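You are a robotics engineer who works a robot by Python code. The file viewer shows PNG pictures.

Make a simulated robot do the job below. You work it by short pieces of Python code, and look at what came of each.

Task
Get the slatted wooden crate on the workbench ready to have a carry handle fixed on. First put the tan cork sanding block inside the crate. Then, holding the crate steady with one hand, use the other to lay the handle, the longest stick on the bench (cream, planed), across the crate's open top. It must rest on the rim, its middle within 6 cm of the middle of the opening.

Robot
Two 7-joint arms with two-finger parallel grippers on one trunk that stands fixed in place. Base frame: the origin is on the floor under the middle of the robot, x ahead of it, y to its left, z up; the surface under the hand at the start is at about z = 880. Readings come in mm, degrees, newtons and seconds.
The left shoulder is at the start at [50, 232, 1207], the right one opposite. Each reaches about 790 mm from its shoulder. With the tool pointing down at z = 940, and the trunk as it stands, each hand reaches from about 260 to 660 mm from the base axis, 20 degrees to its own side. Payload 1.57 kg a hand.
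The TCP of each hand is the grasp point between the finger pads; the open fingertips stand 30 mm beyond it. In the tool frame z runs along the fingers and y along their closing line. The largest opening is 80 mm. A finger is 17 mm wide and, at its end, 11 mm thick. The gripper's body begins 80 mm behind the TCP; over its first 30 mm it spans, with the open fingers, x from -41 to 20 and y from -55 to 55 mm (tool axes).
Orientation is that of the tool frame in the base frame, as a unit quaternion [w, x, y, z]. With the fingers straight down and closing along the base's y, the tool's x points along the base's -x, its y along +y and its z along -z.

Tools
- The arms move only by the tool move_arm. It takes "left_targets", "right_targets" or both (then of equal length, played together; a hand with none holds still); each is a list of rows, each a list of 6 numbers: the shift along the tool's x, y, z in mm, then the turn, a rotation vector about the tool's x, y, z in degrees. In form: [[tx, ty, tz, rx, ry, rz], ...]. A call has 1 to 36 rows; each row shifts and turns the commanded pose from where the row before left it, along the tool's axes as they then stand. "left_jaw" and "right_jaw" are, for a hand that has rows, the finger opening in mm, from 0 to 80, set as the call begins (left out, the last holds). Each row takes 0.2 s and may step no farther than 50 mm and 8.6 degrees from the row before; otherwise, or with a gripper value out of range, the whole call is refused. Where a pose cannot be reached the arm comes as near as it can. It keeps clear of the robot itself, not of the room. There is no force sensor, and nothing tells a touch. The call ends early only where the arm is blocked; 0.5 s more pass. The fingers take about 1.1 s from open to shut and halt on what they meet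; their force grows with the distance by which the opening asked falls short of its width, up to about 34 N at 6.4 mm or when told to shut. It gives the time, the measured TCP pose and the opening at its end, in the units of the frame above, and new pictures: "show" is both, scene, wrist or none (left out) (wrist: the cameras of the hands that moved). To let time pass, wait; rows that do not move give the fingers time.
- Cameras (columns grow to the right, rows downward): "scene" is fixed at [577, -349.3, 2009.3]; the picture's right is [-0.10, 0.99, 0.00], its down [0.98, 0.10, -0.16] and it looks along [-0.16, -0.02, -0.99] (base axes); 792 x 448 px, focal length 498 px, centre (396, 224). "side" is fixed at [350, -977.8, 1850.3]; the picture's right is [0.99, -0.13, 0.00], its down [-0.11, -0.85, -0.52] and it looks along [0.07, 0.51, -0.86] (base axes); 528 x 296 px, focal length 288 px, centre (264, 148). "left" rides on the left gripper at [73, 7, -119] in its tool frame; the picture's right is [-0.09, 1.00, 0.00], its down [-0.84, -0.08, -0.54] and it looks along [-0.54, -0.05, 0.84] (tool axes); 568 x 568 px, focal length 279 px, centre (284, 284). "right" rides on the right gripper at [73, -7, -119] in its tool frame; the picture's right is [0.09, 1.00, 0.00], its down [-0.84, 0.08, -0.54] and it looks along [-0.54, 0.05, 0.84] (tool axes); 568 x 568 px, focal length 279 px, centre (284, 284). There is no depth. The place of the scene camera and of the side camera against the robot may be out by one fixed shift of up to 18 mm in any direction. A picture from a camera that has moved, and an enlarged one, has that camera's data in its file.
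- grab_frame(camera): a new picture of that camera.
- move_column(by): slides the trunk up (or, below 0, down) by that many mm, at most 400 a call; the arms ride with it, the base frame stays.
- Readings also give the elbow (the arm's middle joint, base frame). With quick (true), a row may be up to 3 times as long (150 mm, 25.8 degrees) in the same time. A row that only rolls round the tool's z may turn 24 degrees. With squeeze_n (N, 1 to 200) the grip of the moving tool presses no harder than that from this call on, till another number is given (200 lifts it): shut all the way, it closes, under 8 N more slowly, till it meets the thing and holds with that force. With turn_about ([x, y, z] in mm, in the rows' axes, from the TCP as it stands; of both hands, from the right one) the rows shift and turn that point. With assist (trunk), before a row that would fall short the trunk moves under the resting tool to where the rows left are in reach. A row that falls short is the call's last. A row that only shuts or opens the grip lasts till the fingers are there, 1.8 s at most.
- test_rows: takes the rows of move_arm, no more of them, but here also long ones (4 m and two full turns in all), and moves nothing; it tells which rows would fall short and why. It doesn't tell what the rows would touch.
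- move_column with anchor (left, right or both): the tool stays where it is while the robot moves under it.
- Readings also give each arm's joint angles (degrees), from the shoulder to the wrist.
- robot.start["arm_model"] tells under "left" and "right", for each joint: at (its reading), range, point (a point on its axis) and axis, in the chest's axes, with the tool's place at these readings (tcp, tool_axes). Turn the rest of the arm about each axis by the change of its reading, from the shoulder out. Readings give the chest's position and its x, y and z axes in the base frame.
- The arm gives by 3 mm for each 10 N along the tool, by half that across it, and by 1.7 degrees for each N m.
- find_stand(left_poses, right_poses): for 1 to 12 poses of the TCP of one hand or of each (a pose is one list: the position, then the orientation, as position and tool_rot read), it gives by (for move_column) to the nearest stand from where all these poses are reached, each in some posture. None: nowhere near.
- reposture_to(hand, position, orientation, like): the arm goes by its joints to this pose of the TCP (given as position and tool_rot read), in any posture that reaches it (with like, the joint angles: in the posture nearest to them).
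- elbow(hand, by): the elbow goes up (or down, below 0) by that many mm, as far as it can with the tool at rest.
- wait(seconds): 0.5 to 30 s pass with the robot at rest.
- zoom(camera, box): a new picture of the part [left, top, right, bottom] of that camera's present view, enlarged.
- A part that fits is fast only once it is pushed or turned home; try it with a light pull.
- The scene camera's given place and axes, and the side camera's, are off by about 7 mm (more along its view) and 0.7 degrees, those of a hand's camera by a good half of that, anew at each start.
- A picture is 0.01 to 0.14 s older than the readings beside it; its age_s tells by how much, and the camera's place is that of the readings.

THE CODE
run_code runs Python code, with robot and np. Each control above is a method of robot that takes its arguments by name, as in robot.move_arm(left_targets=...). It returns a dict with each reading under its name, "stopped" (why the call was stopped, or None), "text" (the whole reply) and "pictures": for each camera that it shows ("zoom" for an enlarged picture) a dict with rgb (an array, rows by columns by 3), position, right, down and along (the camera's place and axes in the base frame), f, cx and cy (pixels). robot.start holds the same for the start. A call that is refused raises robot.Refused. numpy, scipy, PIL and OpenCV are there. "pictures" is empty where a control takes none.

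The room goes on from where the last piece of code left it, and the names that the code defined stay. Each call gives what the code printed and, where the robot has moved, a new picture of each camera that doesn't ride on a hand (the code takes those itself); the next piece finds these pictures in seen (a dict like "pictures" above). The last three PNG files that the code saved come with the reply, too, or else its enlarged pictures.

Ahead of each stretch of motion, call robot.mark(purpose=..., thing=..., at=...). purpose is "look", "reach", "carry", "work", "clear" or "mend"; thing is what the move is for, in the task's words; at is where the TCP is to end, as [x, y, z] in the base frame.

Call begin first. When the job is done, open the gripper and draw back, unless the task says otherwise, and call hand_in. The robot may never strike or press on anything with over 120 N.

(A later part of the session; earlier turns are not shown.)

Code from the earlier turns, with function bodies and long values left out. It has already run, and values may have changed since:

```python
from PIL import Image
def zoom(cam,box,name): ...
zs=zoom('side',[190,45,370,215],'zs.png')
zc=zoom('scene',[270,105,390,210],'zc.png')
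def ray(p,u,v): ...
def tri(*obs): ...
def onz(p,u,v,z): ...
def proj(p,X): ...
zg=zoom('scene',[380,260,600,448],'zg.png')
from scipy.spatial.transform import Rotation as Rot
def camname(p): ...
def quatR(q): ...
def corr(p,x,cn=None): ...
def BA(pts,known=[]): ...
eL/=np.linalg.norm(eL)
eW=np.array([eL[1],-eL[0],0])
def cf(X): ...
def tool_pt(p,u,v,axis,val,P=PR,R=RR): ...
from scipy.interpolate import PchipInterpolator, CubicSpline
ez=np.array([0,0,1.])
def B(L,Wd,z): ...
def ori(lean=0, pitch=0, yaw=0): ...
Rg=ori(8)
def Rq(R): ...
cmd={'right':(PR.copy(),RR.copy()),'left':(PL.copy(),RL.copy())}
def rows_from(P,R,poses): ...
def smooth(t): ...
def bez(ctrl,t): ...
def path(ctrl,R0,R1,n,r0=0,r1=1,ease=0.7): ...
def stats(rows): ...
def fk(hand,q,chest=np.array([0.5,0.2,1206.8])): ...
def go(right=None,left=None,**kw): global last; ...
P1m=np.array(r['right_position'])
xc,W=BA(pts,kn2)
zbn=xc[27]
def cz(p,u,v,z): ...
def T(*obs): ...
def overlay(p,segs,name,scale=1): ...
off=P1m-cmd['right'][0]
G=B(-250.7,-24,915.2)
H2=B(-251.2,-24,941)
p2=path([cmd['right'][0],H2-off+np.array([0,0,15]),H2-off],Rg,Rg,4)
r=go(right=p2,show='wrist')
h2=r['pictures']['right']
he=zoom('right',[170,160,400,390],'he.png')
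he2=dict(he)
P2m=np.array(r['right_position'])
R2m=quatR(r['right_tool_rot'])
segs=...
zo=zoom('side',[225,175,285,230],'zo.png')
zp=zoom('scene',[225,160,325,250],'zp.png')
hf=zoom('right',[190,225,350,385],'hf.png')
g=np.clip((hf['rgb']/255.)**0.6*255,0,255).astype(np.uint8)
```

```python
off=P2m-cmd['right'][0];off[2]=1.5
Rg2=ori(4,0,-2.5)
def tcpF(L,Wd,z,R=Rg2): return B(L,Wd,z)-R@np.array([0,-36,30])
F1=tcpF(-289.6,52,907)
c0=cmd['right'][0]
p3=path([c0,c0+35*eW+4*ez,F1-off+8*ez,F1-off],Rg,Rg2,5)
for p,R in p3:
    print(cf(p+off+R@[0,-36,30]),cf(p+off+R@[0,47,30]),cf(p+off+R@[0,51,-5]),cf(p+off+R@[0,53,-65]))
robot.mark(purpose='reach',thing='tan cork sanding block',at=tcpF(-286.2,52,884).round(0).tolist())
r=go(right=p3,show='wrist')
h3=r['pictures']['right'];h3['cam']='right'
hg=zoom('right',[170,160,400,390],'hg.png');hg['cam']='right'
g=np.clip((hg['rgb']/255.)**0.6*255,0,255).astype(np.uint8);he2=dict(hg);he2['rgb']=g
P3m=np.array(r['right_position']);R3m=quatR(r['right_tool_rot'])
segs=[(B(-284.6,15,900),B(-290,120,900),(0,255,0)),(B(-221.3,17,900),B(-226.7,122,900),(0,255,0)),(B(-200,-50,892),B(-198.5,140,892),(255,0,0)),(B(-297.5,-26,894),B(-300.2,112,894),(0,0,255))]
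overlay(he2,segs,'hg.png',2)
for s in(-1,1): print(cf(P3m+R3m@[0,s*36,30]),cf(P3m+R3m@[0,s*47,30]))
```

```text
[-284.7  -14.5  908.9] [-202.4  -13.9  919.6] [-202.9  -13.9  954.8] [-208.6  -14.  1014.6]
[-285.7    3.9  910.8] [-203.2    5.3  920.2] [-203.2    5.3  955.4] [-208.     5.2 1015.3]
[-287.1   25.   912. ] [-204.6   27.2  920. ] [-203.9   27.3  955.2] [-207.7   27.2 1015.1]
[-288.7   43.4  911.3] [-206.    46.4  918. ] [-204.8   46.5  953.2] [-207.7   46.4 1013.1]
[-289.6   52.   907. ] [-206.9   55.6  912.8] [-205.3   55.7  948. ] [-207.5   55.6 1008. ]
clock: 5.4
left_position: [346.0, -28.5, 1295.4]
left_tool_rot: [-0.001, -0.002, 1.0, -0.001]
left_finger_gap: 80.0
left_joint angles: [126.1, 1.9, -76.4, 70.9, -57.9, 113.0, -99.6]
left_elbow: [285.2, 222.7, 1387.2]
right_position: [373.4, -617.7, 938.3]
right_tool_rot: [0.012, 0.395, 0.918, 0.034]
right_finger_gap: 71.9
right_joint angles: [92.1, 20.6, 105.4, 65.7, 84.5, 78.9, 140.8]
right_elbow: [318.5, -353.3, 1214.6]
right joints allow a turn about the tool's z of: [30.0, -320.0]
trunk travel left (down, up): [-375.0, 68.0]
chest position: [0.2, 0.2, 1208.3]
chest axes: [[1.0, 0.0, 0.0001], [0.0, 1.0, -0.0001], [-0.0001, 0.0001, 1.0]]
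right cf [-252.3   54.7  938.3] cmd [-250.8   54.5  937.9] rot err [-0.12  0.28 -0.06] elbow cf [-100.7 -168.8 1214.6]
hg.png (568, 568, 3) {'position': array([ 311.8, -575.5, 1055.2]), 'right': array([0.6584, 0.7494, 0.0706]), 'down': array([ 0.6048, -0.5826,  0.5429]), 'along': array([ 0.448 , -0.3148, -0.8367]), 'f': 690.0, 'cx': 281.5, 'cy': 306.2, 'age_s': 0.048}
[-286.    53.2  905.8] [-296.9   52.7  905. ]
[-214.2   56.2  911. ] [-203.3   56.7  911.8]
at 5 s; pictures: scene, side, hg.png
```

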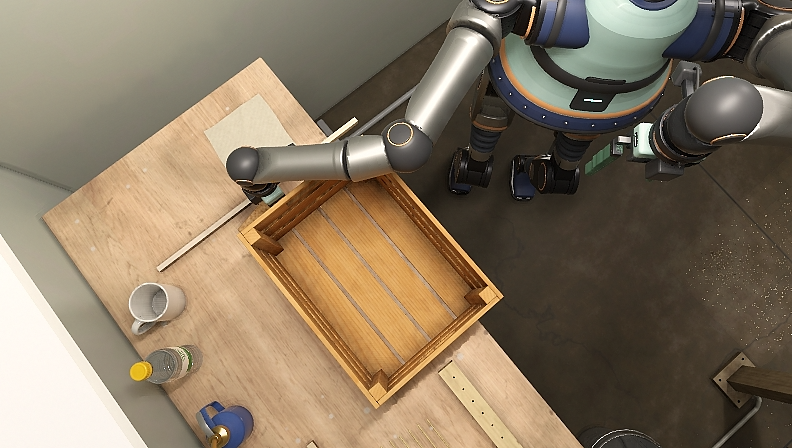

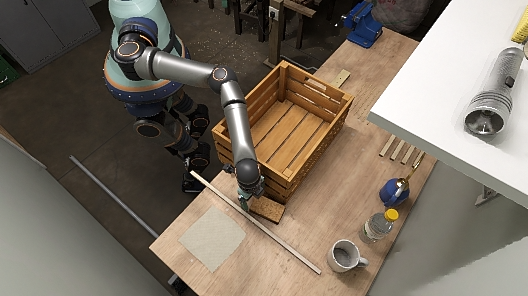

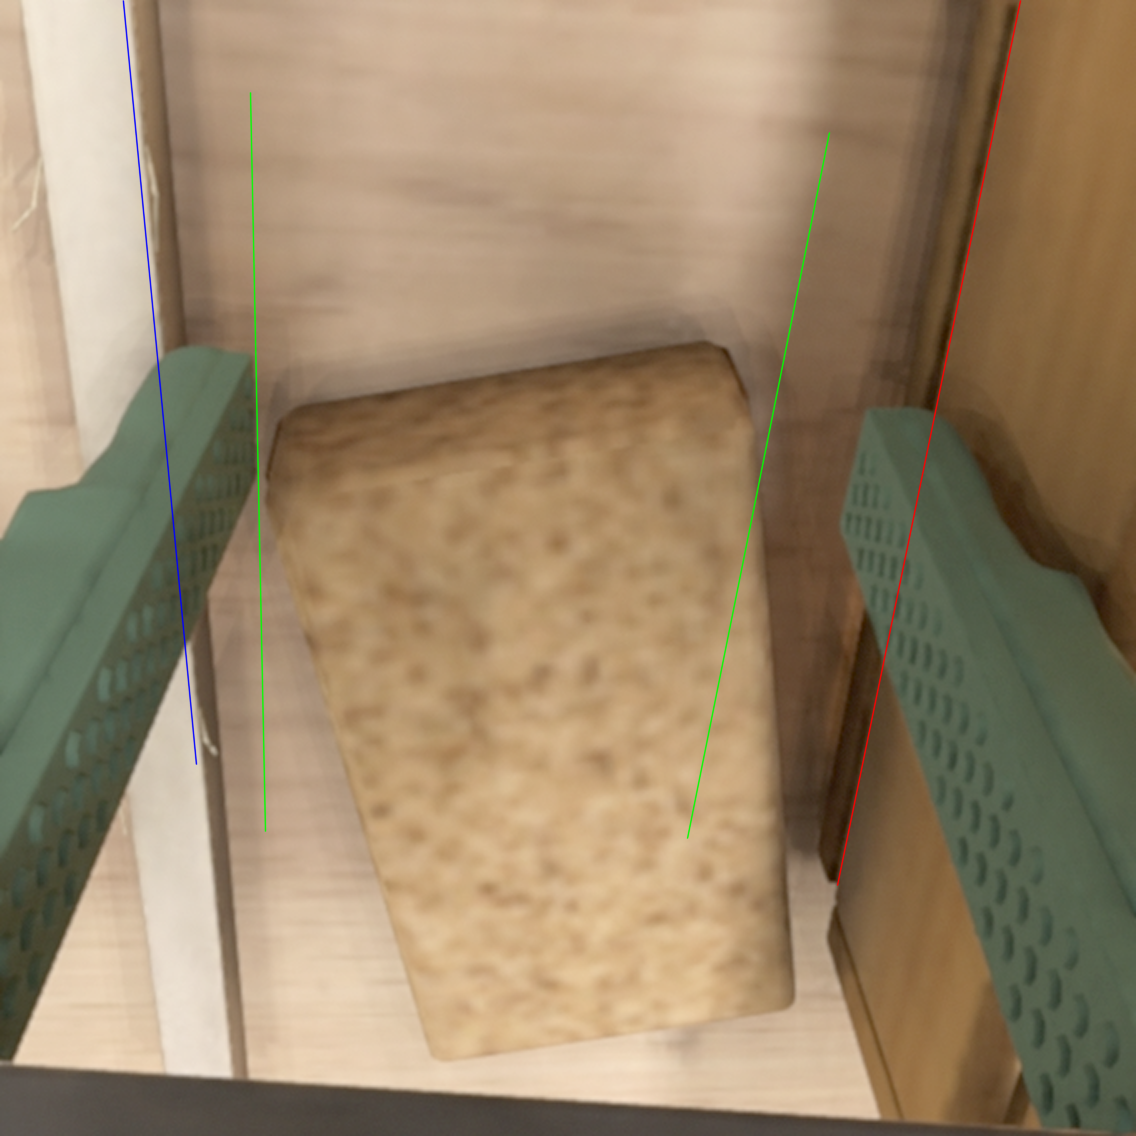

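```python
zq=zoom('side',[235,180,295,230],'zq.png')
zp2=zoom('scene',[225,160,325,250],'zp2.png')
hh=zoom('right',[195,215,290,310],'hh.png');hh['cam']='right'
print([cz(hg,u/2,v/2,900) for u,v in [(266,492),(752,420),(795,1005),(435,1062)]])
print([cz(hg,u/2,v/2,zbn) for u,v in [(288,408),(720,340)]])
```

```text
zq.png (296, 528, 3) {'position': array([ 350. , -977.8, 1850.3]), 'right': array([ 0.9918, -0.1281,  0.    ]), 'down': array([-0.1096, -0.8485, -0.5178]), 'along': array([ 0.0663,  0.5135, -0.8555]), 'f': 1701.9, 'cx': 258.1, 'cy': -189.4, 'age_s': 0.06}
zp2.png (448, 792, 3) {'position': array([ 577. , -349.3, 2009.3]), 'right': array([-0.1049,  0.9945,  0.    ]), 'down': array([ 0.9816,  0.1035, -0.1605]), 'along': array([-0.1596, -0.0168, -0.987 ]), 'f': 2476.6, 'cx': 998.3, 'cy': 318.6, 'age_s': 0.065}
hh.png (568, 568, 3) {'position': array([ 311.8, -575.5, 1055.2]), 'right': array([0.6584, 0.7494, 0.0706]), 'down': array([ 0.6048, -0.5826,  0.5429]), 'along': array([ 0.448 , -0.3148, -0.8367]), 'f': 1670.5, 'cx': 532.1, 'cy': 412.5, 'age_s': 0.048}
[array([-286.2,   63.3,  900. ]), array([-225.6,   52.3,  900. ]), array([-204.5,  160. ,  900. ]), array([-265. ,  172.6,  900. ])]
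[array([-285.7,   62.5,  876.7]), array([-225.9,   51. ,  876.7])]
at 5 s; pictures: zq.png, zp2.png, hh.png
```

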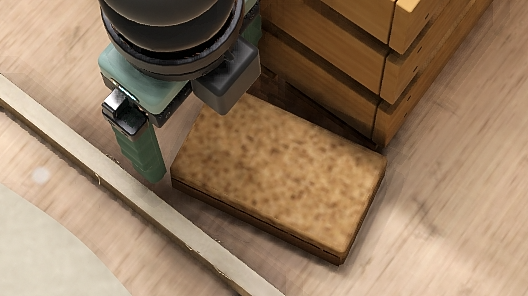

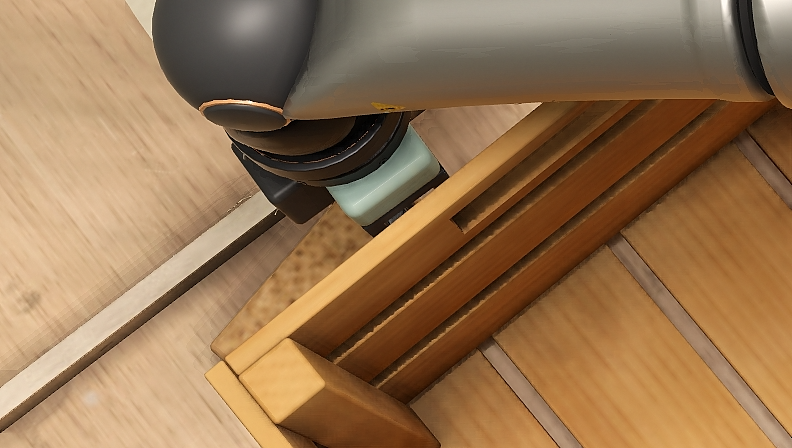

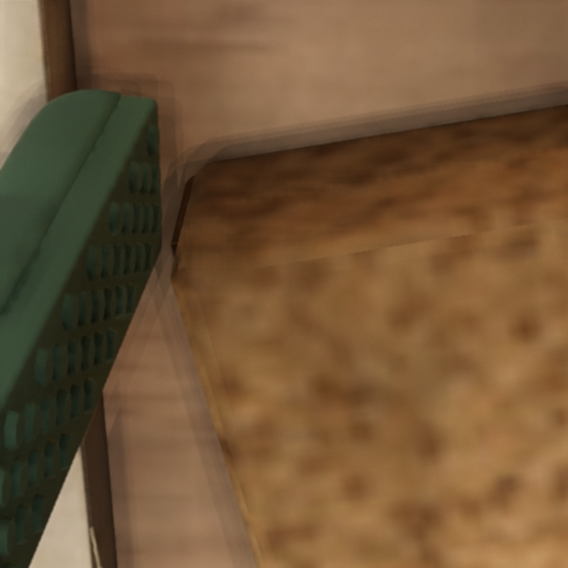

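```python
for nm,p,P,R in (('zo',zo,P2m,R2m),('zq',zq,P3m,R3m)):
    print(nm,[proj(corr(p,xc),P+R@np.array(a)).round(0) for a in ([8.5,-45,30],[-8.5,-45,30],[-8.5,-36,30])])
print('blk corners',T((hg,266/2,492/2),(zq,171,170)),T((hg,435/2,1062/2),(zq,343,253)),T((hg,795/2,1005/2),(zq,388,158)))
print('prev',T((he,264/2,650/2),(zo,171,132)),T((he,696/2,665/2),(zo,235,63)))
print('dot',proj(corr(zq,xc),W['dotA']),proj(corr(zo,xc),W['dotA']))
print('h3 dot',proj(corr(h3,xc),W['dotA']),proj(corr(h3,xc),W['P3']),proj(corr(h3,xc),W['k2']),proj(corr(h3,xc),W['k3']))
Image.fromarray(h3['rgb']).resize((1136,1136),Image.BICUBIC).save('h3.png')
zt_=zoom('side',[238,192,262,216],'zt.png')
Image.fromarray(zt_['rgb']).resize((1056,592),Image.BICUBIC).save('zt.png')
zu=zoom('scene',[220,120,520,420],'zu.png')
```

```text
zo [array([106., 101.]), array([126., 116.]), array([135., 105.])]
zq [array([133., 162.]), array([156., 180.]), array([166., 168.])]
blk corners (array([-285.3,   63.2,  900.9]), [0.8, 0.8]) (array([-264.9,  170. ,  902.1]), [0.1, 0.1]) (array([-204.5,  158.6,  901.2]), [0.4, 0.4])
prev (array([-283.9,   12.5,  904.3]), [0.4, 0.4]) (array([-222.3,   15.5,  903.5]), [0.7, 0.7])
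dot [ 41.35234196 174.4557028 ] [115.35435894 185.48179879]
h3 dot [147.60229622 135.7324623 ] [79.9776365   6.33025641] [  62.83762434 -239.53236551] [ 334.05168446 -167.33271921]
zt.png (296, 528, 3) {'position': array([ 350. , -977.8, 1850.3]), 'right': array([ 0.9918, -0.1281,  0.    ]), 'down': array([-0.1096, -0.8485, -0.5178]), 'along': array([ 0.0663,  0.5135, -0.8555]), 'f': 3545.6, 'cx': 436.7, 'cy': -542.7, 'age_s': 0.06}
zu.png (448, 792, 3) {'position': array([ 577. , -349.3, 2009.3]), 'right': array([-0.1049,  0.9945,  0.    ]), 'down': array([ 0.9816,  0.1035, -0.1605]), 'along': array([-0.1596, -0.0168, -0.987 ]), 'f': 743.0, 'cx': 434.8, 'cy': 155.3, 'age_s': 0.065}
at 5 s; pictures: h3.png, zt.png, zu.png
```

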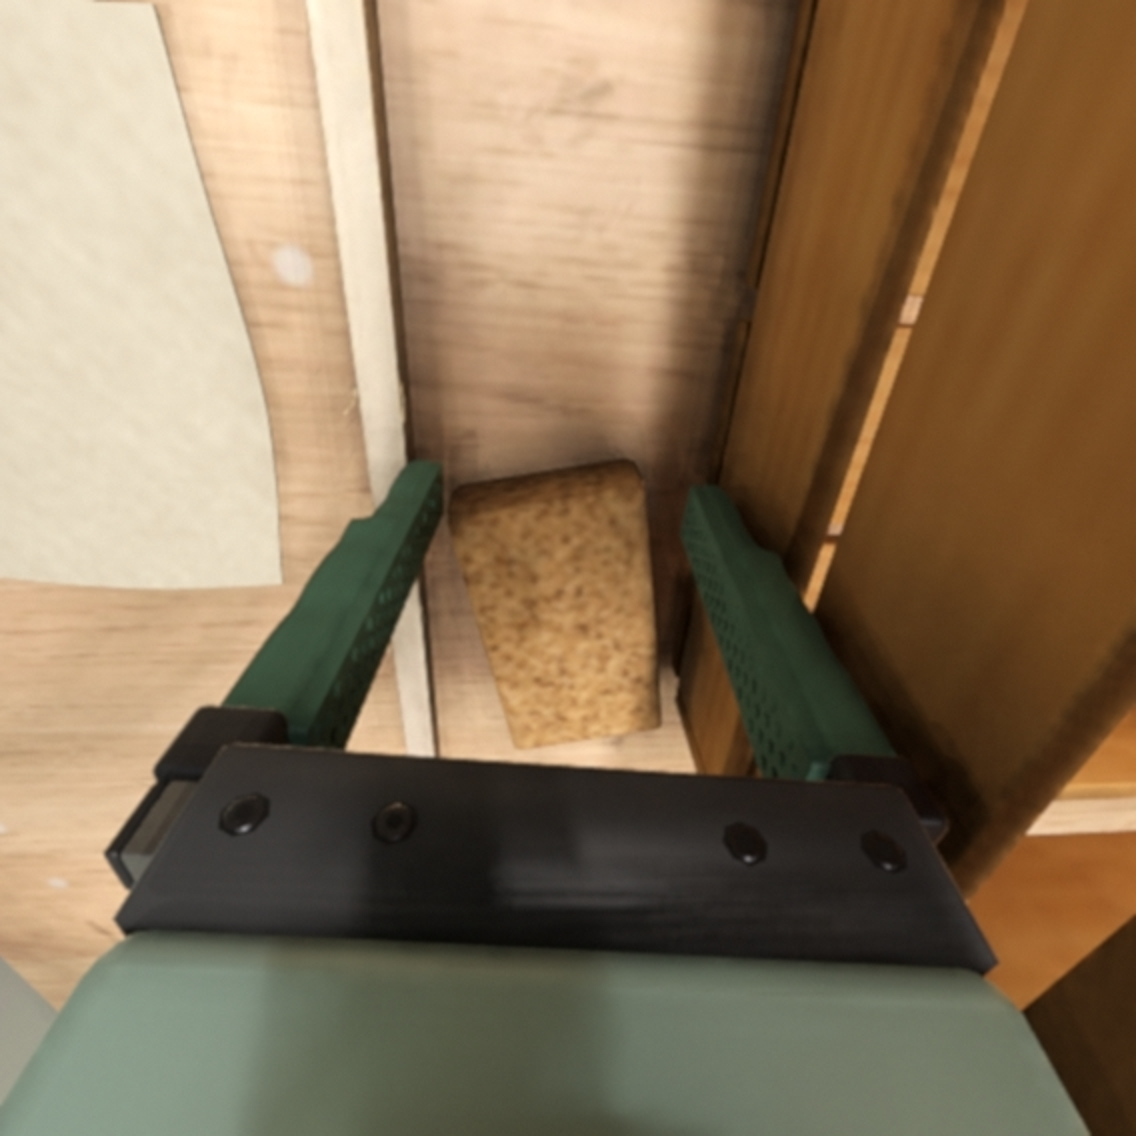

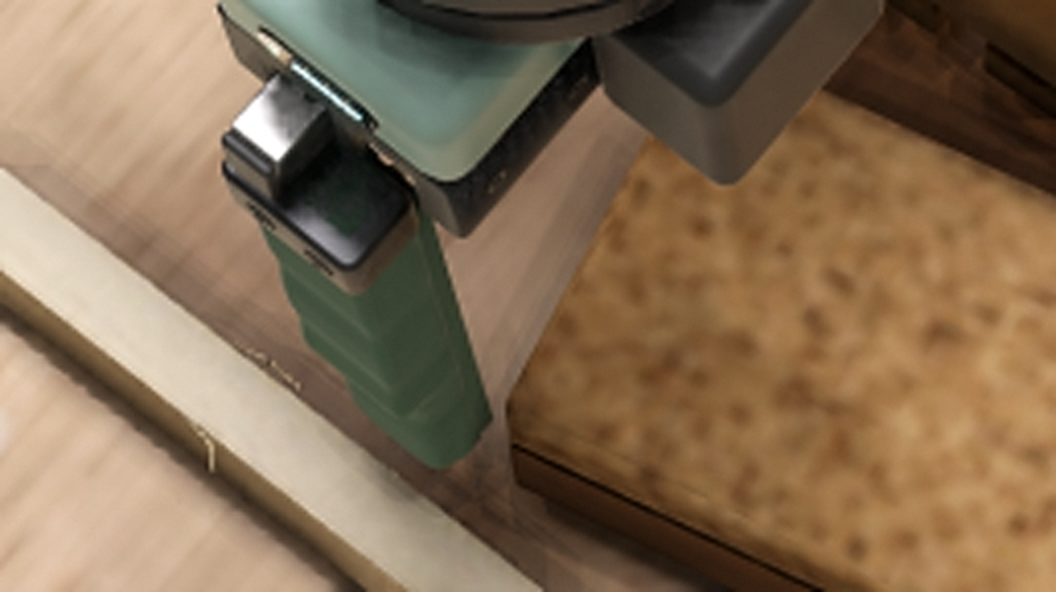

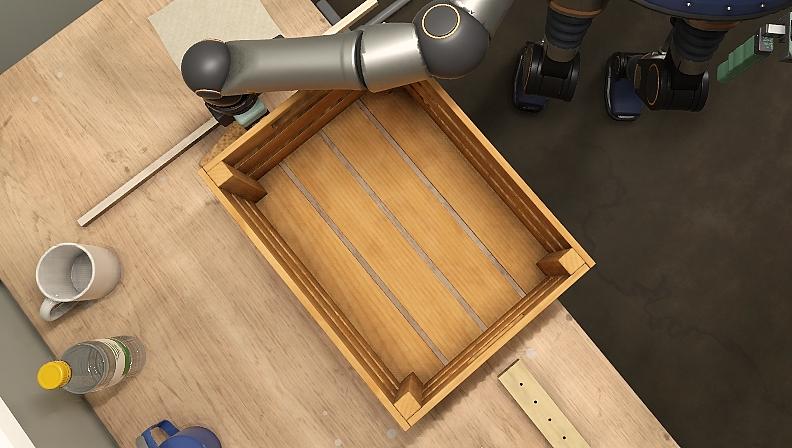

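```python
off=P3m-cmd['right'][0]
Rg3=ori(6,0,9.5)
def tcpC(L,Wd,z,R): return B(L,Wd,z)-30*R[:,2]
Gf=tcpC(-250.6,85,885.8,Rg3);Hf=tcpC(-250.9,85,918,Rg3)
c0=cmd['right'][0]
p4=path([c0,c0+20*ez-2*eL-2*eW,Hf-off+14*ez-10*eW,Hf-off],Rg2,Rg3,5,0.2,0.9)
for p,R in p4+[(Gf-off,Rg3)]:
    print(cf(p+off+R@[-8.5,-36,30]),cf(p+off+R@[-8.5,-47,30]),cf(p+off+R@[-8.5,47,30]),cf(p+off+R@[-8.5,51,-5]),cf(p+off+R@[-10,53,-65]))
print(robot.test_rows(right_targets=rows_from(*cmd['right'],p4+[(Gf-off,Rg3)]))['text'])
robot.mark(purpose='mend',thing='tan cork sanding block',at=Gf.round(0).tolist())
r=go(right=p4,show='wrist')
h4=r['pictures']['right'];h4['cam']='right'
hi=zoom('right',[170,140,400,370],'hi.png');hi['cam']='right'
g=np.clip((hi['rgb']/255.)**0.6*255,0,255).astype(np.uint8);he2=dict(hi);he2['rgb']=g
P4m=np.array(r['right_position']);R4m=quatR(r['right_tool_rot'])
segs=[(B(-286,63.3,900),B(-265,172,900),(0,255,0)),(B(-225.6,52.3,900),B(-204.5,160,900),(0,255,0)),(B(-200,-50,892),B(-198.5,140,892),(255,0,0)),(B(-297.5,-26,894),B(-301.4,172,894),(0,0,255))]
overlay(he2,segs,'hi.png',2)
for s in(-1,1): print(cf(P4m+R4m@[0,s*36,30]),cf(P4m+R4m@[0,s*47,30]))
```

```text
[-287.    62.   911.9] [-298.    61.5  911.1] [-204.3   65.6  917.6] [-202.7   65.6  952.8] [-205.    67.  1012.8]
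[-287.1   68.9  920.5] [-298.1   69.   919.6] [-204.4   68.3  927. ] [-203.1   68.3  962.2] [-205.8   69.9 1022.2]
[-286.3   82.7  923. ] [-297.3   83.6  922. ] [-203.9   76.2  930.5] [-203.1   76.1  965.7] [-206.4   77.9 1025.7]
[-285.2   94.5  918.7] [-296.    96.1  917.6] [-203.5   82.6  927.1] [-203.1   82.5  962.3] [-206.9   84.6 1022.2]
[-284.8   99.3  914.2] [-295.6  101.1  913.1] [-203.4   85.7  922.9] [-203.1   85.6  958.1] [-207.1   87.8 1018. ]
[-284.5   99.3  882. ] [-295.3  101.1  880.9] [-203.1   85.7  890.7] [-202.8   85.6  925.9] [-206.8   87.8  985.8]
every row is in reach
clock: 6.7
left_position: [346.1, -28.5, 1295.3]
left_tool_rot: [-0.001, -0.002, 1.0, -0.001]
left_finger_gap: 80.0
left_joint angles: [126.1, 1.9, -76.4, 70.9, -57.9, 113.0, -99.6]
left_elbow: [285.2, 222.7, 1387.2]
right_position: [394.0, -639.8, 946.6]
right_tool_rot: [0.017, 0.299, 0.953, 0.049]
right_finger_gap: 71.9
right_joint angles: [91.5, 28.2, 105.4, 50.2, 83.0, 82.5, 137.0]
right_elbow: [302.2, -389.4, 1209.8]
right joints allow a turn about the tool's z of: [30.0, -310.0]
trunk travel left (down, up): [-375.0, 68.0]
chest position: [0.2, 0.2, 1208.3]
chest axes: [[1.0, 0.0, -0.0001], [0.0, 1.0, -0.0001], [0.0001, 0.0001, 1.0]]
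right cf [-253.8   84.9  946.6] cmd [-252.5   85.3  947.5] rot err [ 0.06 -0.2   0.19] elbow cf [-138.  -155.3 1209.8]
hi.png (568, 568, 3) {'position': array([ 323. , -613.5, 1064.9]), 'right': array([0.4903, 0.8656, 0.1018]), 'down': array([ 0.6984, -0.46  ,  0.5483]), 'along': array([ 0.5214, -0.1978, -0.83  ]), 'f': 690.0, 'cx': 281.5, 'cy': 355.6, 'age_s': 0.026}
[-286.    90.3  913. ] [-296.8   92.1  911.9]
[-215.4   78.7  920.5] [-204.6   77.   921.6]
at 7 s; pictures: scene, side, hi.png
```

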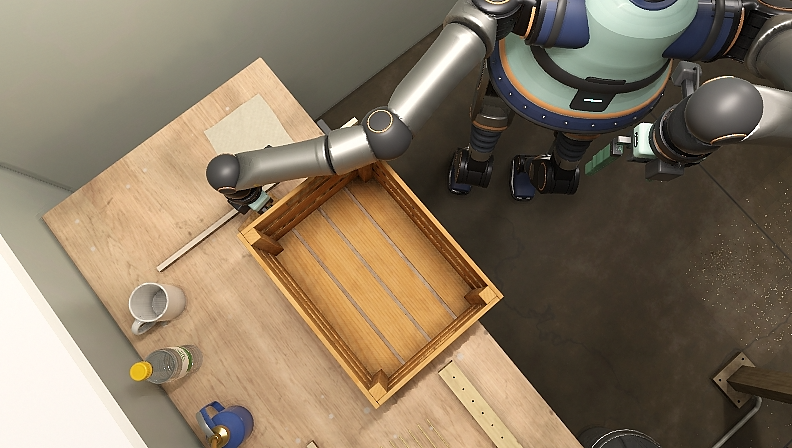

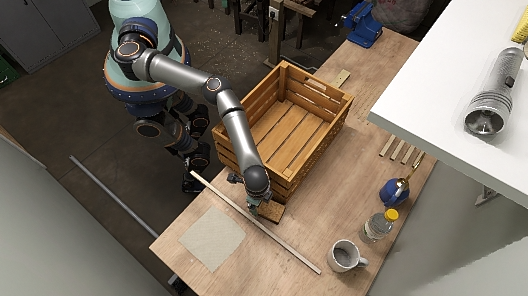

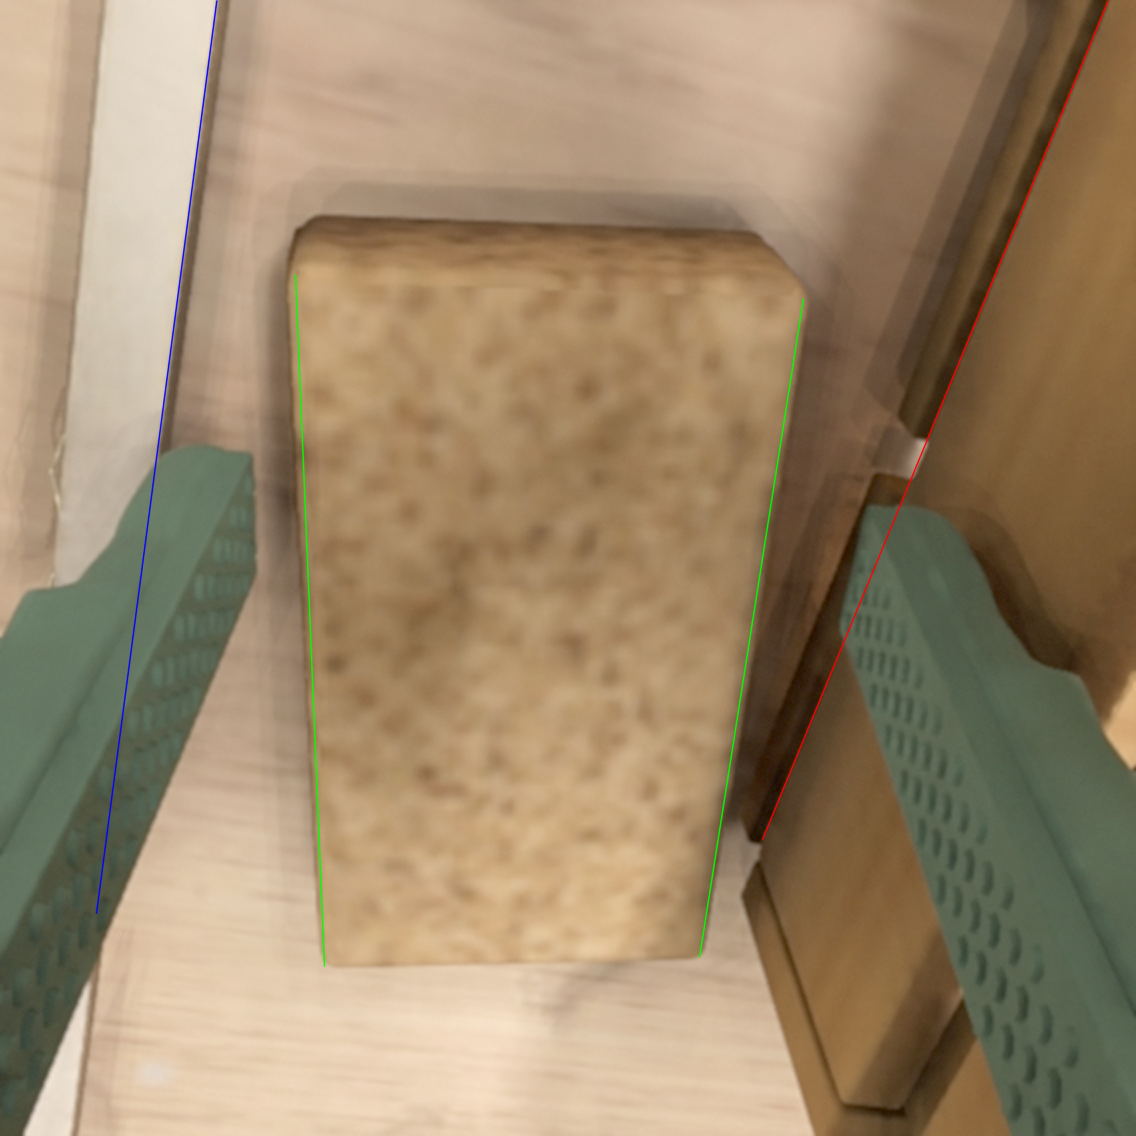

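```python
c0=cmd['right'][0]
tgt=c0-30*ez+0.6*eL
p5=path([c0,tgt],Rg3,Rg3,4)
robot.mark(purpose='reach',thing='tan cork sanding block',at=(P4m-30*ez).round(0).tolist())
r=go(right=p5,show='wrist')
h5=r['pictures']['right'];h5['cam']='right'
hj=zoom('right',[170,140,400,370],'hj.png');hj['cam']='right'
g=np.clip((hj['rgb']/255.)**0.6*255,0,255).astype(np.uint8);he2=dict(hj);he2['rgb']=g
overlay(he2,segs,'hj.png',1)
```

```text
clock: 7.9
left_position: [346.0, -28.6, 1295.4]
left_tool_rot: [-0.001, -0.002, 1.0, -0.001]
left_finger_gap: 80.0
left_joint angles: [126.1, 1.9, -76.4, 70.9, -57.9, 113.0, -99.6]
left_elbow: [285.2, 222.7, 1387.2]
right_position: [393.7, -638.3, 918.6]
right_tool_rot: [0.016, 0.297, 0.954, 0.05]
right_finger_gap: 71.9
right_joint angles: [87.9, 28.7, 108.0, 49.0, 84.6, 80.0, 136.9]
right_elbow: [299.8, -386.5, 1189.3]
right joints allow a turn about the tool's z of: [30.0, -310.0]
trunk travel left (down, up): [-375.0, 68.0]
chest position: [0.2, 0.1, 1208.3]
chest axes: [[1.0, 0.0, 0.0], [0.0, 1.0, 0.0], [0.0, 0.0, 1.0]]
right cf [-252.9   83.7  918.6] cmd [-251.9   85.3  917.5] rot err [-0.02 -0.04 -0.05] elbow cf [-137.6 -159.1 1189.3]
hj.png (568, 568, 3) {'position': array([ 323.8, -611.5, 1034.8]), 'right': array([0.4864, 0.8675, 0.1044]), 'down': array([ 0.699 , -0.4581,  0.5492]), 'along': array([ 0.5242, -0.1941, -0.8292]), 'f': 690.0, 'cx': 281.5, 'cy': 355.6, 'age_s': 0.054}
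at 8 s; pictures: scene, side, hj.png
```

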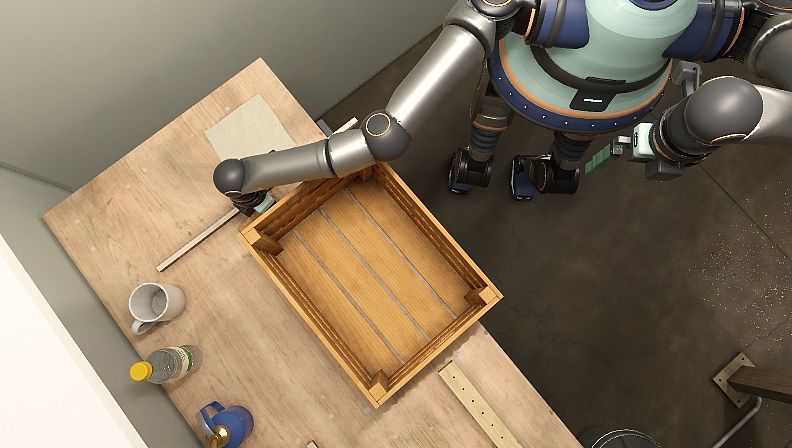

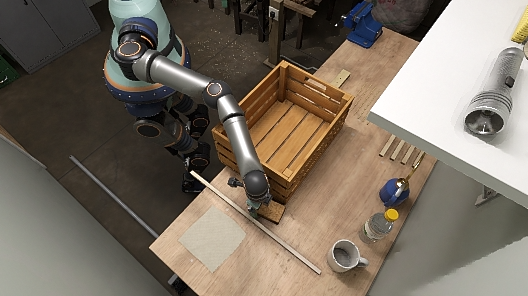

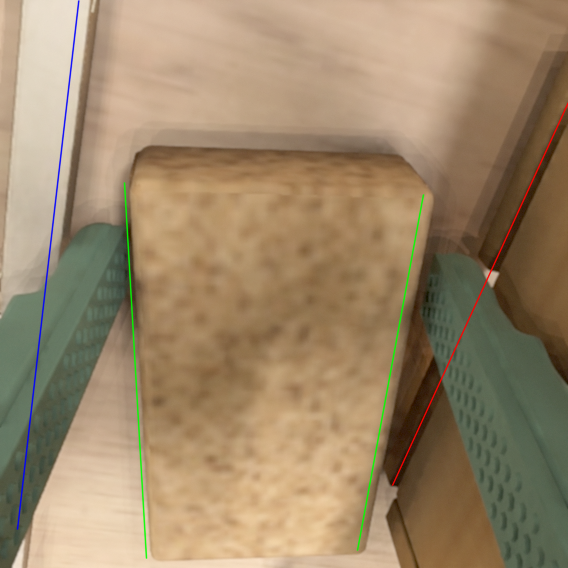

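```python
r=go(right=[cmd['right']],right_jaw=0,squeeze_n=25,show='wrist')
hk=zoom('right',[170,140,400,390],'hk.png');hk['cam']='right'
P6m=np.array(r['right_position']);R6m=quatR(r['right_tool_rot'])
zv=zoom('side',[235,180,295,230],'zv.png')
```

```text
clock: 9.1
left_position: [346.0, -28.6, 1295.3]
left_tool_rot: [-0.001, -0.002, 1.0, -0.001]
left_finger_gap: 80.0
left_joint angles: [126.1, 1.9, -76.4, 70.9, -57.9, 113.0, -99.6]
left_elbow: [285.2, 222.7, 1387.2]
right_position: [393.7, -638.3, 918.4]
right_tool_rot: [0.016, 0.297, 0.954, 0.05]
right_finger_gap: 63.4
right_joint angles: [87.9, 28.8, 108.1, 49.0, 84.6, 80.0, 136.9]
right_elbow: [299.8, -386.5, 1189.3]
right joints allow a turn about the tool's z of: [30.0, -310.0]
trunk travel left (down, up): [-375.0, 68.0]
chest position: [0.2, 0.1, 1208.3]
chest axes: [[1.0, 0.0, 0.0], [0.0, 1.0, 0.0], [0.0, 0.0, 1.0]]
right cf [-252.9   83.7  918.4] cmd [-251.9   85.3  917.5] rot err [-0.02 -0.04 -0.05] elbow cf [-137.6 -159.1 1189.3]
hk.png (568, 568, 3) {'position': array([ 323.7, -611.5, 1034.6]), 'right': array([0.4862, 0.8675, 0.105 ]), 'down': array([ 0.6988, -0.4583,  0.5492]), 'along': array([ 0.5246, -0.1936, -0.8291]), 'f': 634.8, 'cx': 281.7, 'cy': 327.2, 'age_s': 0.048}
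zv.png (296, 528, 3) {'position': array([ 350. , -977.8, 1850.3]), 'right': array([ 0.9918, -0.1281,  0.    ]), 'down': array([-0.1096, -0.8485, -0.5178]), 'along': array([ 0.0663,  0.5135, -0.8555]), 'f': 1701.9, 'cx': 258.1, 'cy': -189.4, 'age_s': 0.06}
at 9 s; pictures: scene, side, hk.png, zv.png
```

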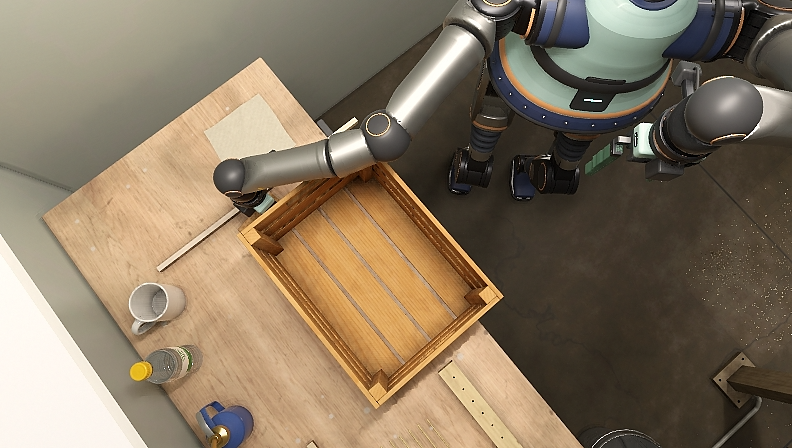

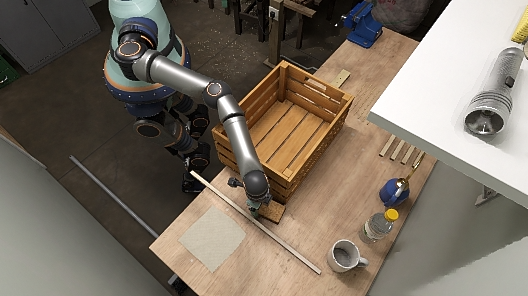

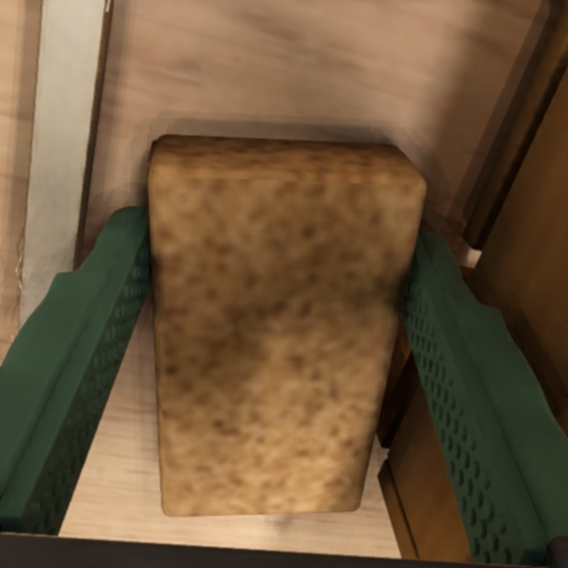

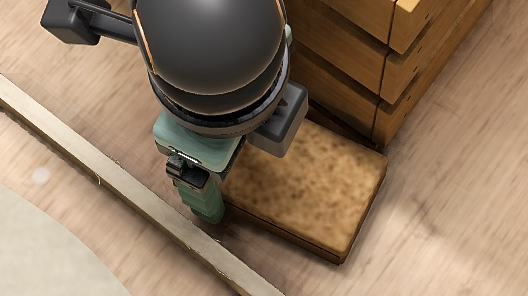

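```python
c0=cmd['right'][0]
Rp=ori(6,0,0)
def spline_path(way,R0,R1,n,r0=0,r1=1,ease=0.6):
    way=np.array(way,float);d=np.r_[0,np.cumsum(np.linalg.norm(np.diff(way,axis=0),axis=1))]
    f=PchipInterpolator(d,way);Q=f(np.linspace(0,d[-1],600))
    s=np.r_[0,np.cumsum(np.linalg.norm(np.diff(Q,axis=0),axis=1))];s/=s[-1]
    rv=Rot.from_matrix(R0.T@R1).as_rotvec();out=[]
    for i in range(1,n+1):
        t=i/n;u=ease*smooth(t)+(1-ease)*t
        p=np.array([np.interp(u,s,Q[:,k]) for k in range(3)])
        w=np.clip((t-r0)/(r1-r0),0,1);w=0.5*smooth(w)+0.5*w
        out.append((p,R0@Rot.from_rotvec(rv*w).as_matrix()))
    return out
way=[c0,c0+16*ez-1*eL,B(-266,78,1000),B(-272,62,1085),B(-255,46,1150),B(-190,28,1178),B(-110,10,1168),B(-62,0,1120),B(-52,0,1060)]
p6=spline_path(way,Rg3,Rp,20,0.05,0.4,0.75)
blk=[R6m.T@(B(L,Wd,z)-P6m) for L,Wd in[(-286,63),(-225,52),(-204,159),(-265,171)] for z in (877,902)]
for p,R in p6:
    cs=np.array([cf(p+R@b) for b in blk]);print(cf(p),'maxL',cs[:,0].max(),'minL',cs[:,0].min(),'minz',cs[:,2].min(),'maxW',cs[:,1].max())
rows=rows_from(*cmd['right'],p6);print(stats(rows))
print(robot.test_rows(right_targets=rows+rows_from(*p6[-1],[(B(-52,0,930),Rp)]))['text'])
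```

```text
[-252.5   85.3  927. ] maxL -203.6 minL -285.6 minz 885.5 maxW 172.6
[-253.9   85.   941.8] maxL -206.3 minL -286.6 minz 900.3 maxW 172.1
[-257.6   83.4  961. ] maxL -211.9 minL -289.9 minz 919.6 maxW 170.2
[-263.1   80.3  984. ] maxL -219.5 minL -294.7 minz 942.6 maxW 166.6
[-267.5   76.2 1010.8] maxL -226.3 minL -298.4 minz 969.3 maxW 161.9
[-271.3   70.  1040.3] maxL -232.3 minL -301.5 minz 998.8 maxW 155.1
[-272.7   63.6 1072.4] maxL -235.7 minL -302.4 minz 1031.0 maxW 148.1
[-268.9   59.  1106.5] maxL -233.2 minL -298.1 minz 1065.0 maxW 143.1
[-259.9   50.5 1140. ] maxL -224.1 minL -289.1 minz 1098.5 maxW 134.6
[-237.2   38.5 1164.4] maxL -201.5 minL -266.5 minz 1122.9 maxW 122.6
[-203.9   31.2 1176.5] maxL -168.1 minL -233.1 minz 1135.0 maxW 115.3
[-169.1   23.  1177.2] maxL -133.4 minL -198.4 minz 1135.7 maxW 107.1
[-135.6   15.5 1173.3] maxL -99.9 minL -164.8 minz 1131.8 maxW 99.6
[-104.4    8.8 1166. ] maxL -68.7 minL -133.6 minz 1124.5 maxW 92.9
[ -80.4    3.4 1148.4] maxL -44.7 minL -109.7 minz 1106.9 maxW 87.5
[-6.4600e+01  3.0000e-01  1.1263e+03] maxL -28.8 minL -93.8 minz 1084.9 maxW 84.4
[-5.7400e+01 -1.0000e-01  1.1036e+03] maxL -21.7 minL -86.6 minz 1062.2 maxW 84.0
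[-5.3700e+01 -1.0000e-01  1.0843e+03] maxL -18.0 minL -83.0 minz 1042.9 maxW 84.1
[ -52.3   -0.  1069.5] maxL -16.5 minL -81.5 minz 1028.0 maxW 84.1
[ -52.    0. 1060.] maxL -16.3 minL -81.2 minz 1018.5 maxW 84.1
(20, np.float64(36.3), np.float64(1.7))
every row is in reach
at 9 s; pictures: scene, side
```

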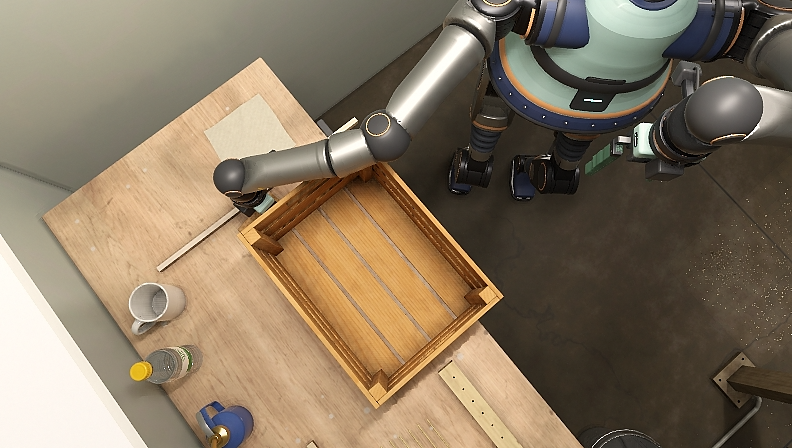

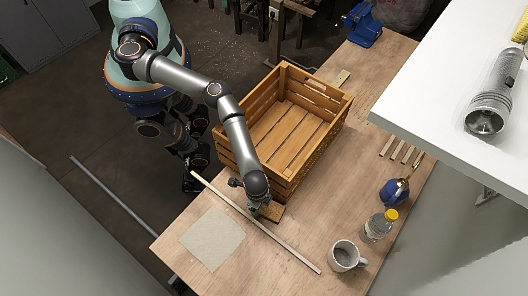

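```python
robot.mark(purpose='carry',thing='tan cork sanding block',at=B(-52,0,930).round(0).tolist())
r=go(right=p6,show='wrist')
h7=r['pictures']['right'];h7['cam']='right'
Image.fromarray(h7['rgb']).resize((1136,1136),Image.BICUBIC).save('h7.png')
hl=zoom('right',[170,140,400,390],'hl.png');hl['cam']='right'
P7m=np.array(r['right_position']);R7m=quatR(r['right_tool_rot'])
```

```text
clock: 13.5
left_position: [346.0, -28.7, 1295.4]
left_tool_rot: [-0.001, -0.002, 1.0, -0.001]
left_finger_gap: 80.0
left_joint angles: [126.2, 1.8, -76.3, 70.5, -57.9, 113.2, -99.8]
left_elbow: [285.5, 223.1, 1383.6]
right_position: [472.3, -437.6, 1059.3]
right_tool_rot: [0.021, 0.375, 0.925, 0.047]
right_finger_gap: 63.4
right_joint angles: [102.9, -11.4, 95.6, 80.9, 82.7, 91.4, 155.3]
right_elbow: [335.1, -194.0, 1267.2]
right joints allow a turn about the tool's z of: [10.0, -350.0]
trunk travel left (down, up): [-375.0, 68.0]
chest position: [0.3, -0.9, 1205.3]
chest axes: [[1.0, 0.0, 0.0], [0.0, 1.0, 0.0001], [0.0, -0.0001, 1.0]]
right cf [-5.4100e+01  3.0000e-01  1.0593e+03] cmd [ -52.    0. 1060.] rot err [ 0.1  -0.21 -0.01] elbow cf [  25.2 -267.8 1267.2]
hl.png (568, 568, 3) {'position': array([ 407.7, -399.4, 1176.9]), 'right': array([0.6214, 0.7764, 0.1055]), 'down': array([ 0.6131, -0.5656,  0.5515]), 'along': array([ 0.4879, -0.278 , -0.8275]), 'f': 634.8, 'cx': 281.7, 'cy': 327.2, 'age_s': 0.029}
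at 14 s; pictures: scene, side, h7.png, hl.png
```

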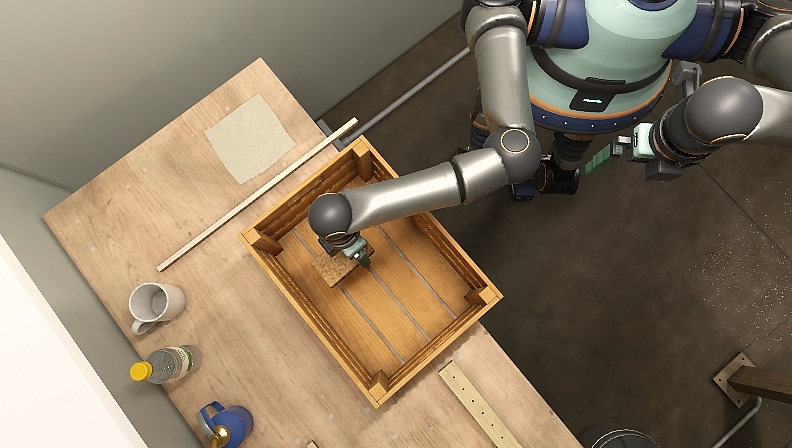

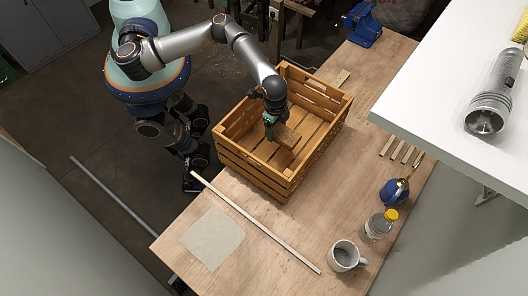

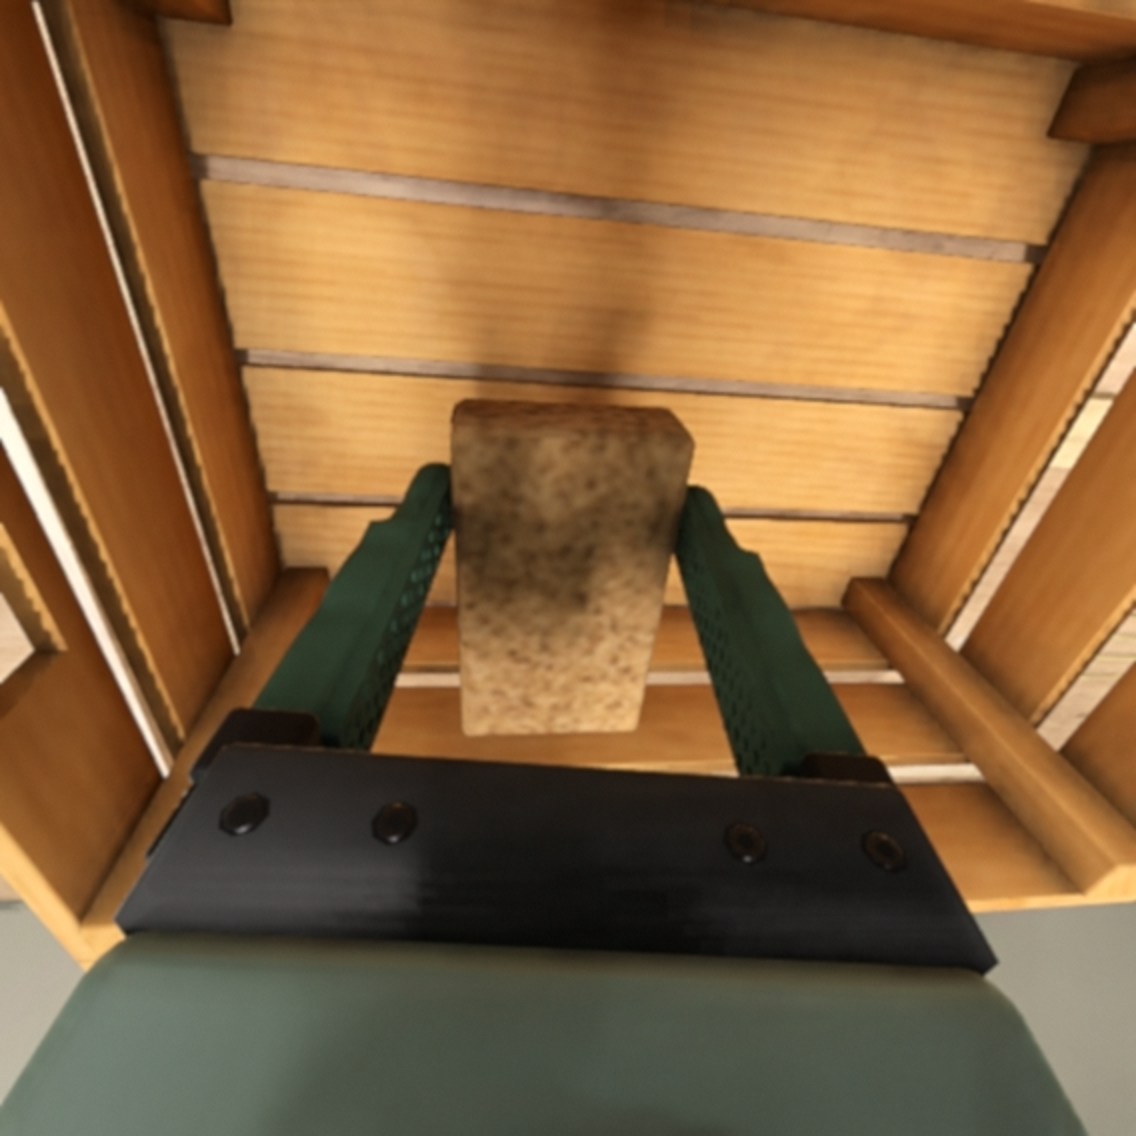

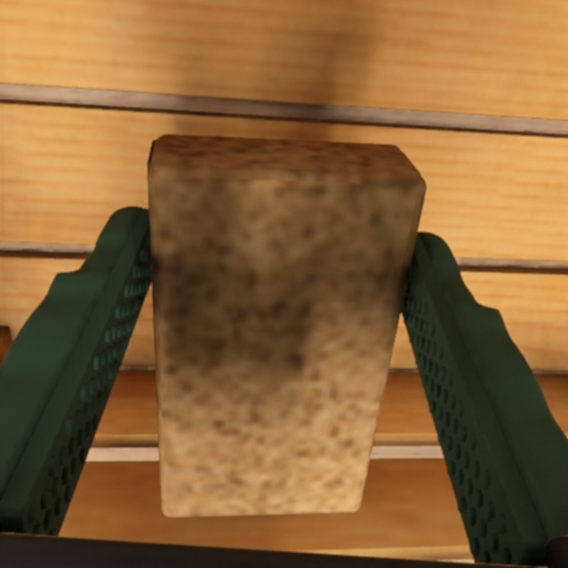

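```python
print(T((h7,524,68),(zg,333,88),(zs,268,100)),T((h7,524,68),(zg,333,88)))
print(T((h7,115,11),(zc,550,331)))
print(T((h7,164,285),(zp2,441,446)))
print(T((h7,425,289),(zg,136,259)))
# board thickness: floor board end seen from h3 
print('board top by end face',[cz(hi,u/2,v/2,z) for (u,v,z) in [(898,415,zbn),(915,436,885),(915,436,888)]])
print(robot.test_rows(right_targets=rows_from(*cmd['right'],[(B(-52,0,927),Rp)]))['text'])
```

```text
(array([ 168.7, -117.1,  891.6]), [1.2, 0.4, 1.5]) (array([ 168.4, -117.5,  890.3]), [0.3, 0.3])
(array([-169.5, -117.3,  883.4]), [0.5, 0.5])
(array([-165.5,  120.1,  892.3]), [0.7, 0.7])
(array([169. , 118.8, 890.7]), [0.2, 0.2])
board top by end face [array([-197.4,   70.9,  876.7]), array([-197.5,   70.8,  885. ]), array([-198.9,   69.9,  888. ])]
every row is in reach
at 14 s; pictures: scene, side
```

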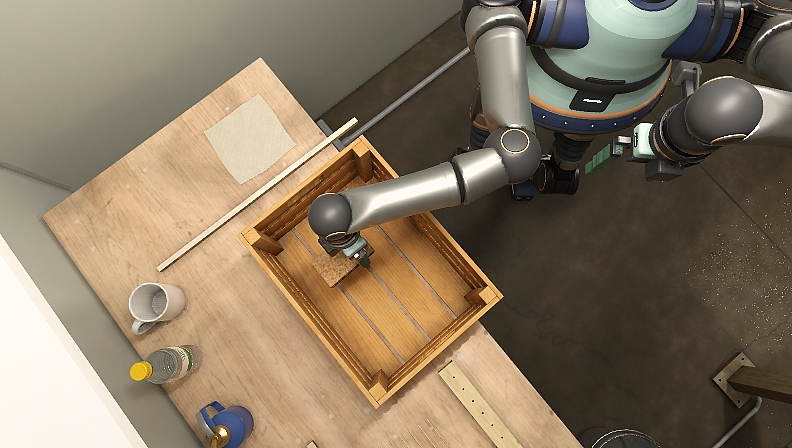

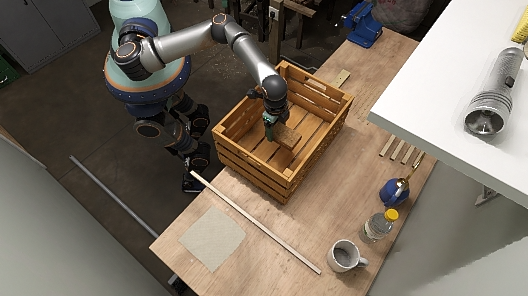

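```python
c0=cmd['right'][0]
p7=path([c0,B(-52,0,928)],Rp,Rp,8,ease=0.9)
robot.mark(purpose='carry',thing='tan cork sanding block',at=B(-52,0,928).round(0).tolist())
r=go(right=p7,show='wrist')
h8=r['pictures']['right'];h8['cam']='right'
hm=zoom('right',[170,140,400,390],'hm.png');hm['cam']='right'
zw=zoom('side',[240,100,320,170],'zw.png')
```

```text
clock: 15.5
left_position: [345.7, -28.3, 1295.6]
left_tool_rot: [-0.001, -0.002, 1.0, -0.001]
left_finger_gap: 80.0
left_joint angles: [126.2, 1.8, -76.3, 70.5, -57.9, 113.2, -99.8]
left_elbow: [285.5, 223.1, 1383.6]
right_position: [472.1, -437.2, 930.2]
right_tool_rot: [0.022, 0.375, 0.926, 0.046]
right_finger_gap: 63.4
right_joint angles: [90.2, -10.4, 103.4, 80.6, 93.2, 79.2, 152.9]
right_elbow: [342.7, -196.8, 1202.9]
right joints allow a turn about the tool's z of: [10.0, -340.0]
trunk travel left (down, up): [-375.0, 68.0]
chest position: [0.0, -0.6, 1205.4]
chest axes: [[1.0, 0.0, 0.0004], [0.0, 1.0, -0.0003], [-0.0004, 0.0003, 1.0]]
right cf [-5.400e+01 -1.000e-01  9.302e+02] cmd [-52.   0. 928.] rot err [ 0.17 -0.35 -0.06] elbow cf [  28.5 -260.4 1202.9]
hm.png (568, 568, 3) {'position': array([ 407.3, -400.5, 1047.1]), 'right': array([0.6222, 0.776 , 0.1031]), 'down': array([ 0.6141, -0.5656,  0.5505]), 'along': array([ 0.4855, -0.2792, -0.8284]), 'f': 634.8, 'cx': 281.7, 'cy': 327.2, 'age_s': 0.037}
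zw.png (296, 528, 3) {'position': array([ 350. , -977.8, 1850.3]), 'right': array([ 0.9918, -0.1281,  0.    ]), 'down': array([-0.1096, -0.8485, -0.5178]), 'along': array([ 0.0663,  0.5135, -0.8555]), 'f': 1215.6, 'cx': 196.3, 'cy': 203.0, 'age_s': 0.116}
at 15 s; pictures: scene, side, hm.png, zw.png
```

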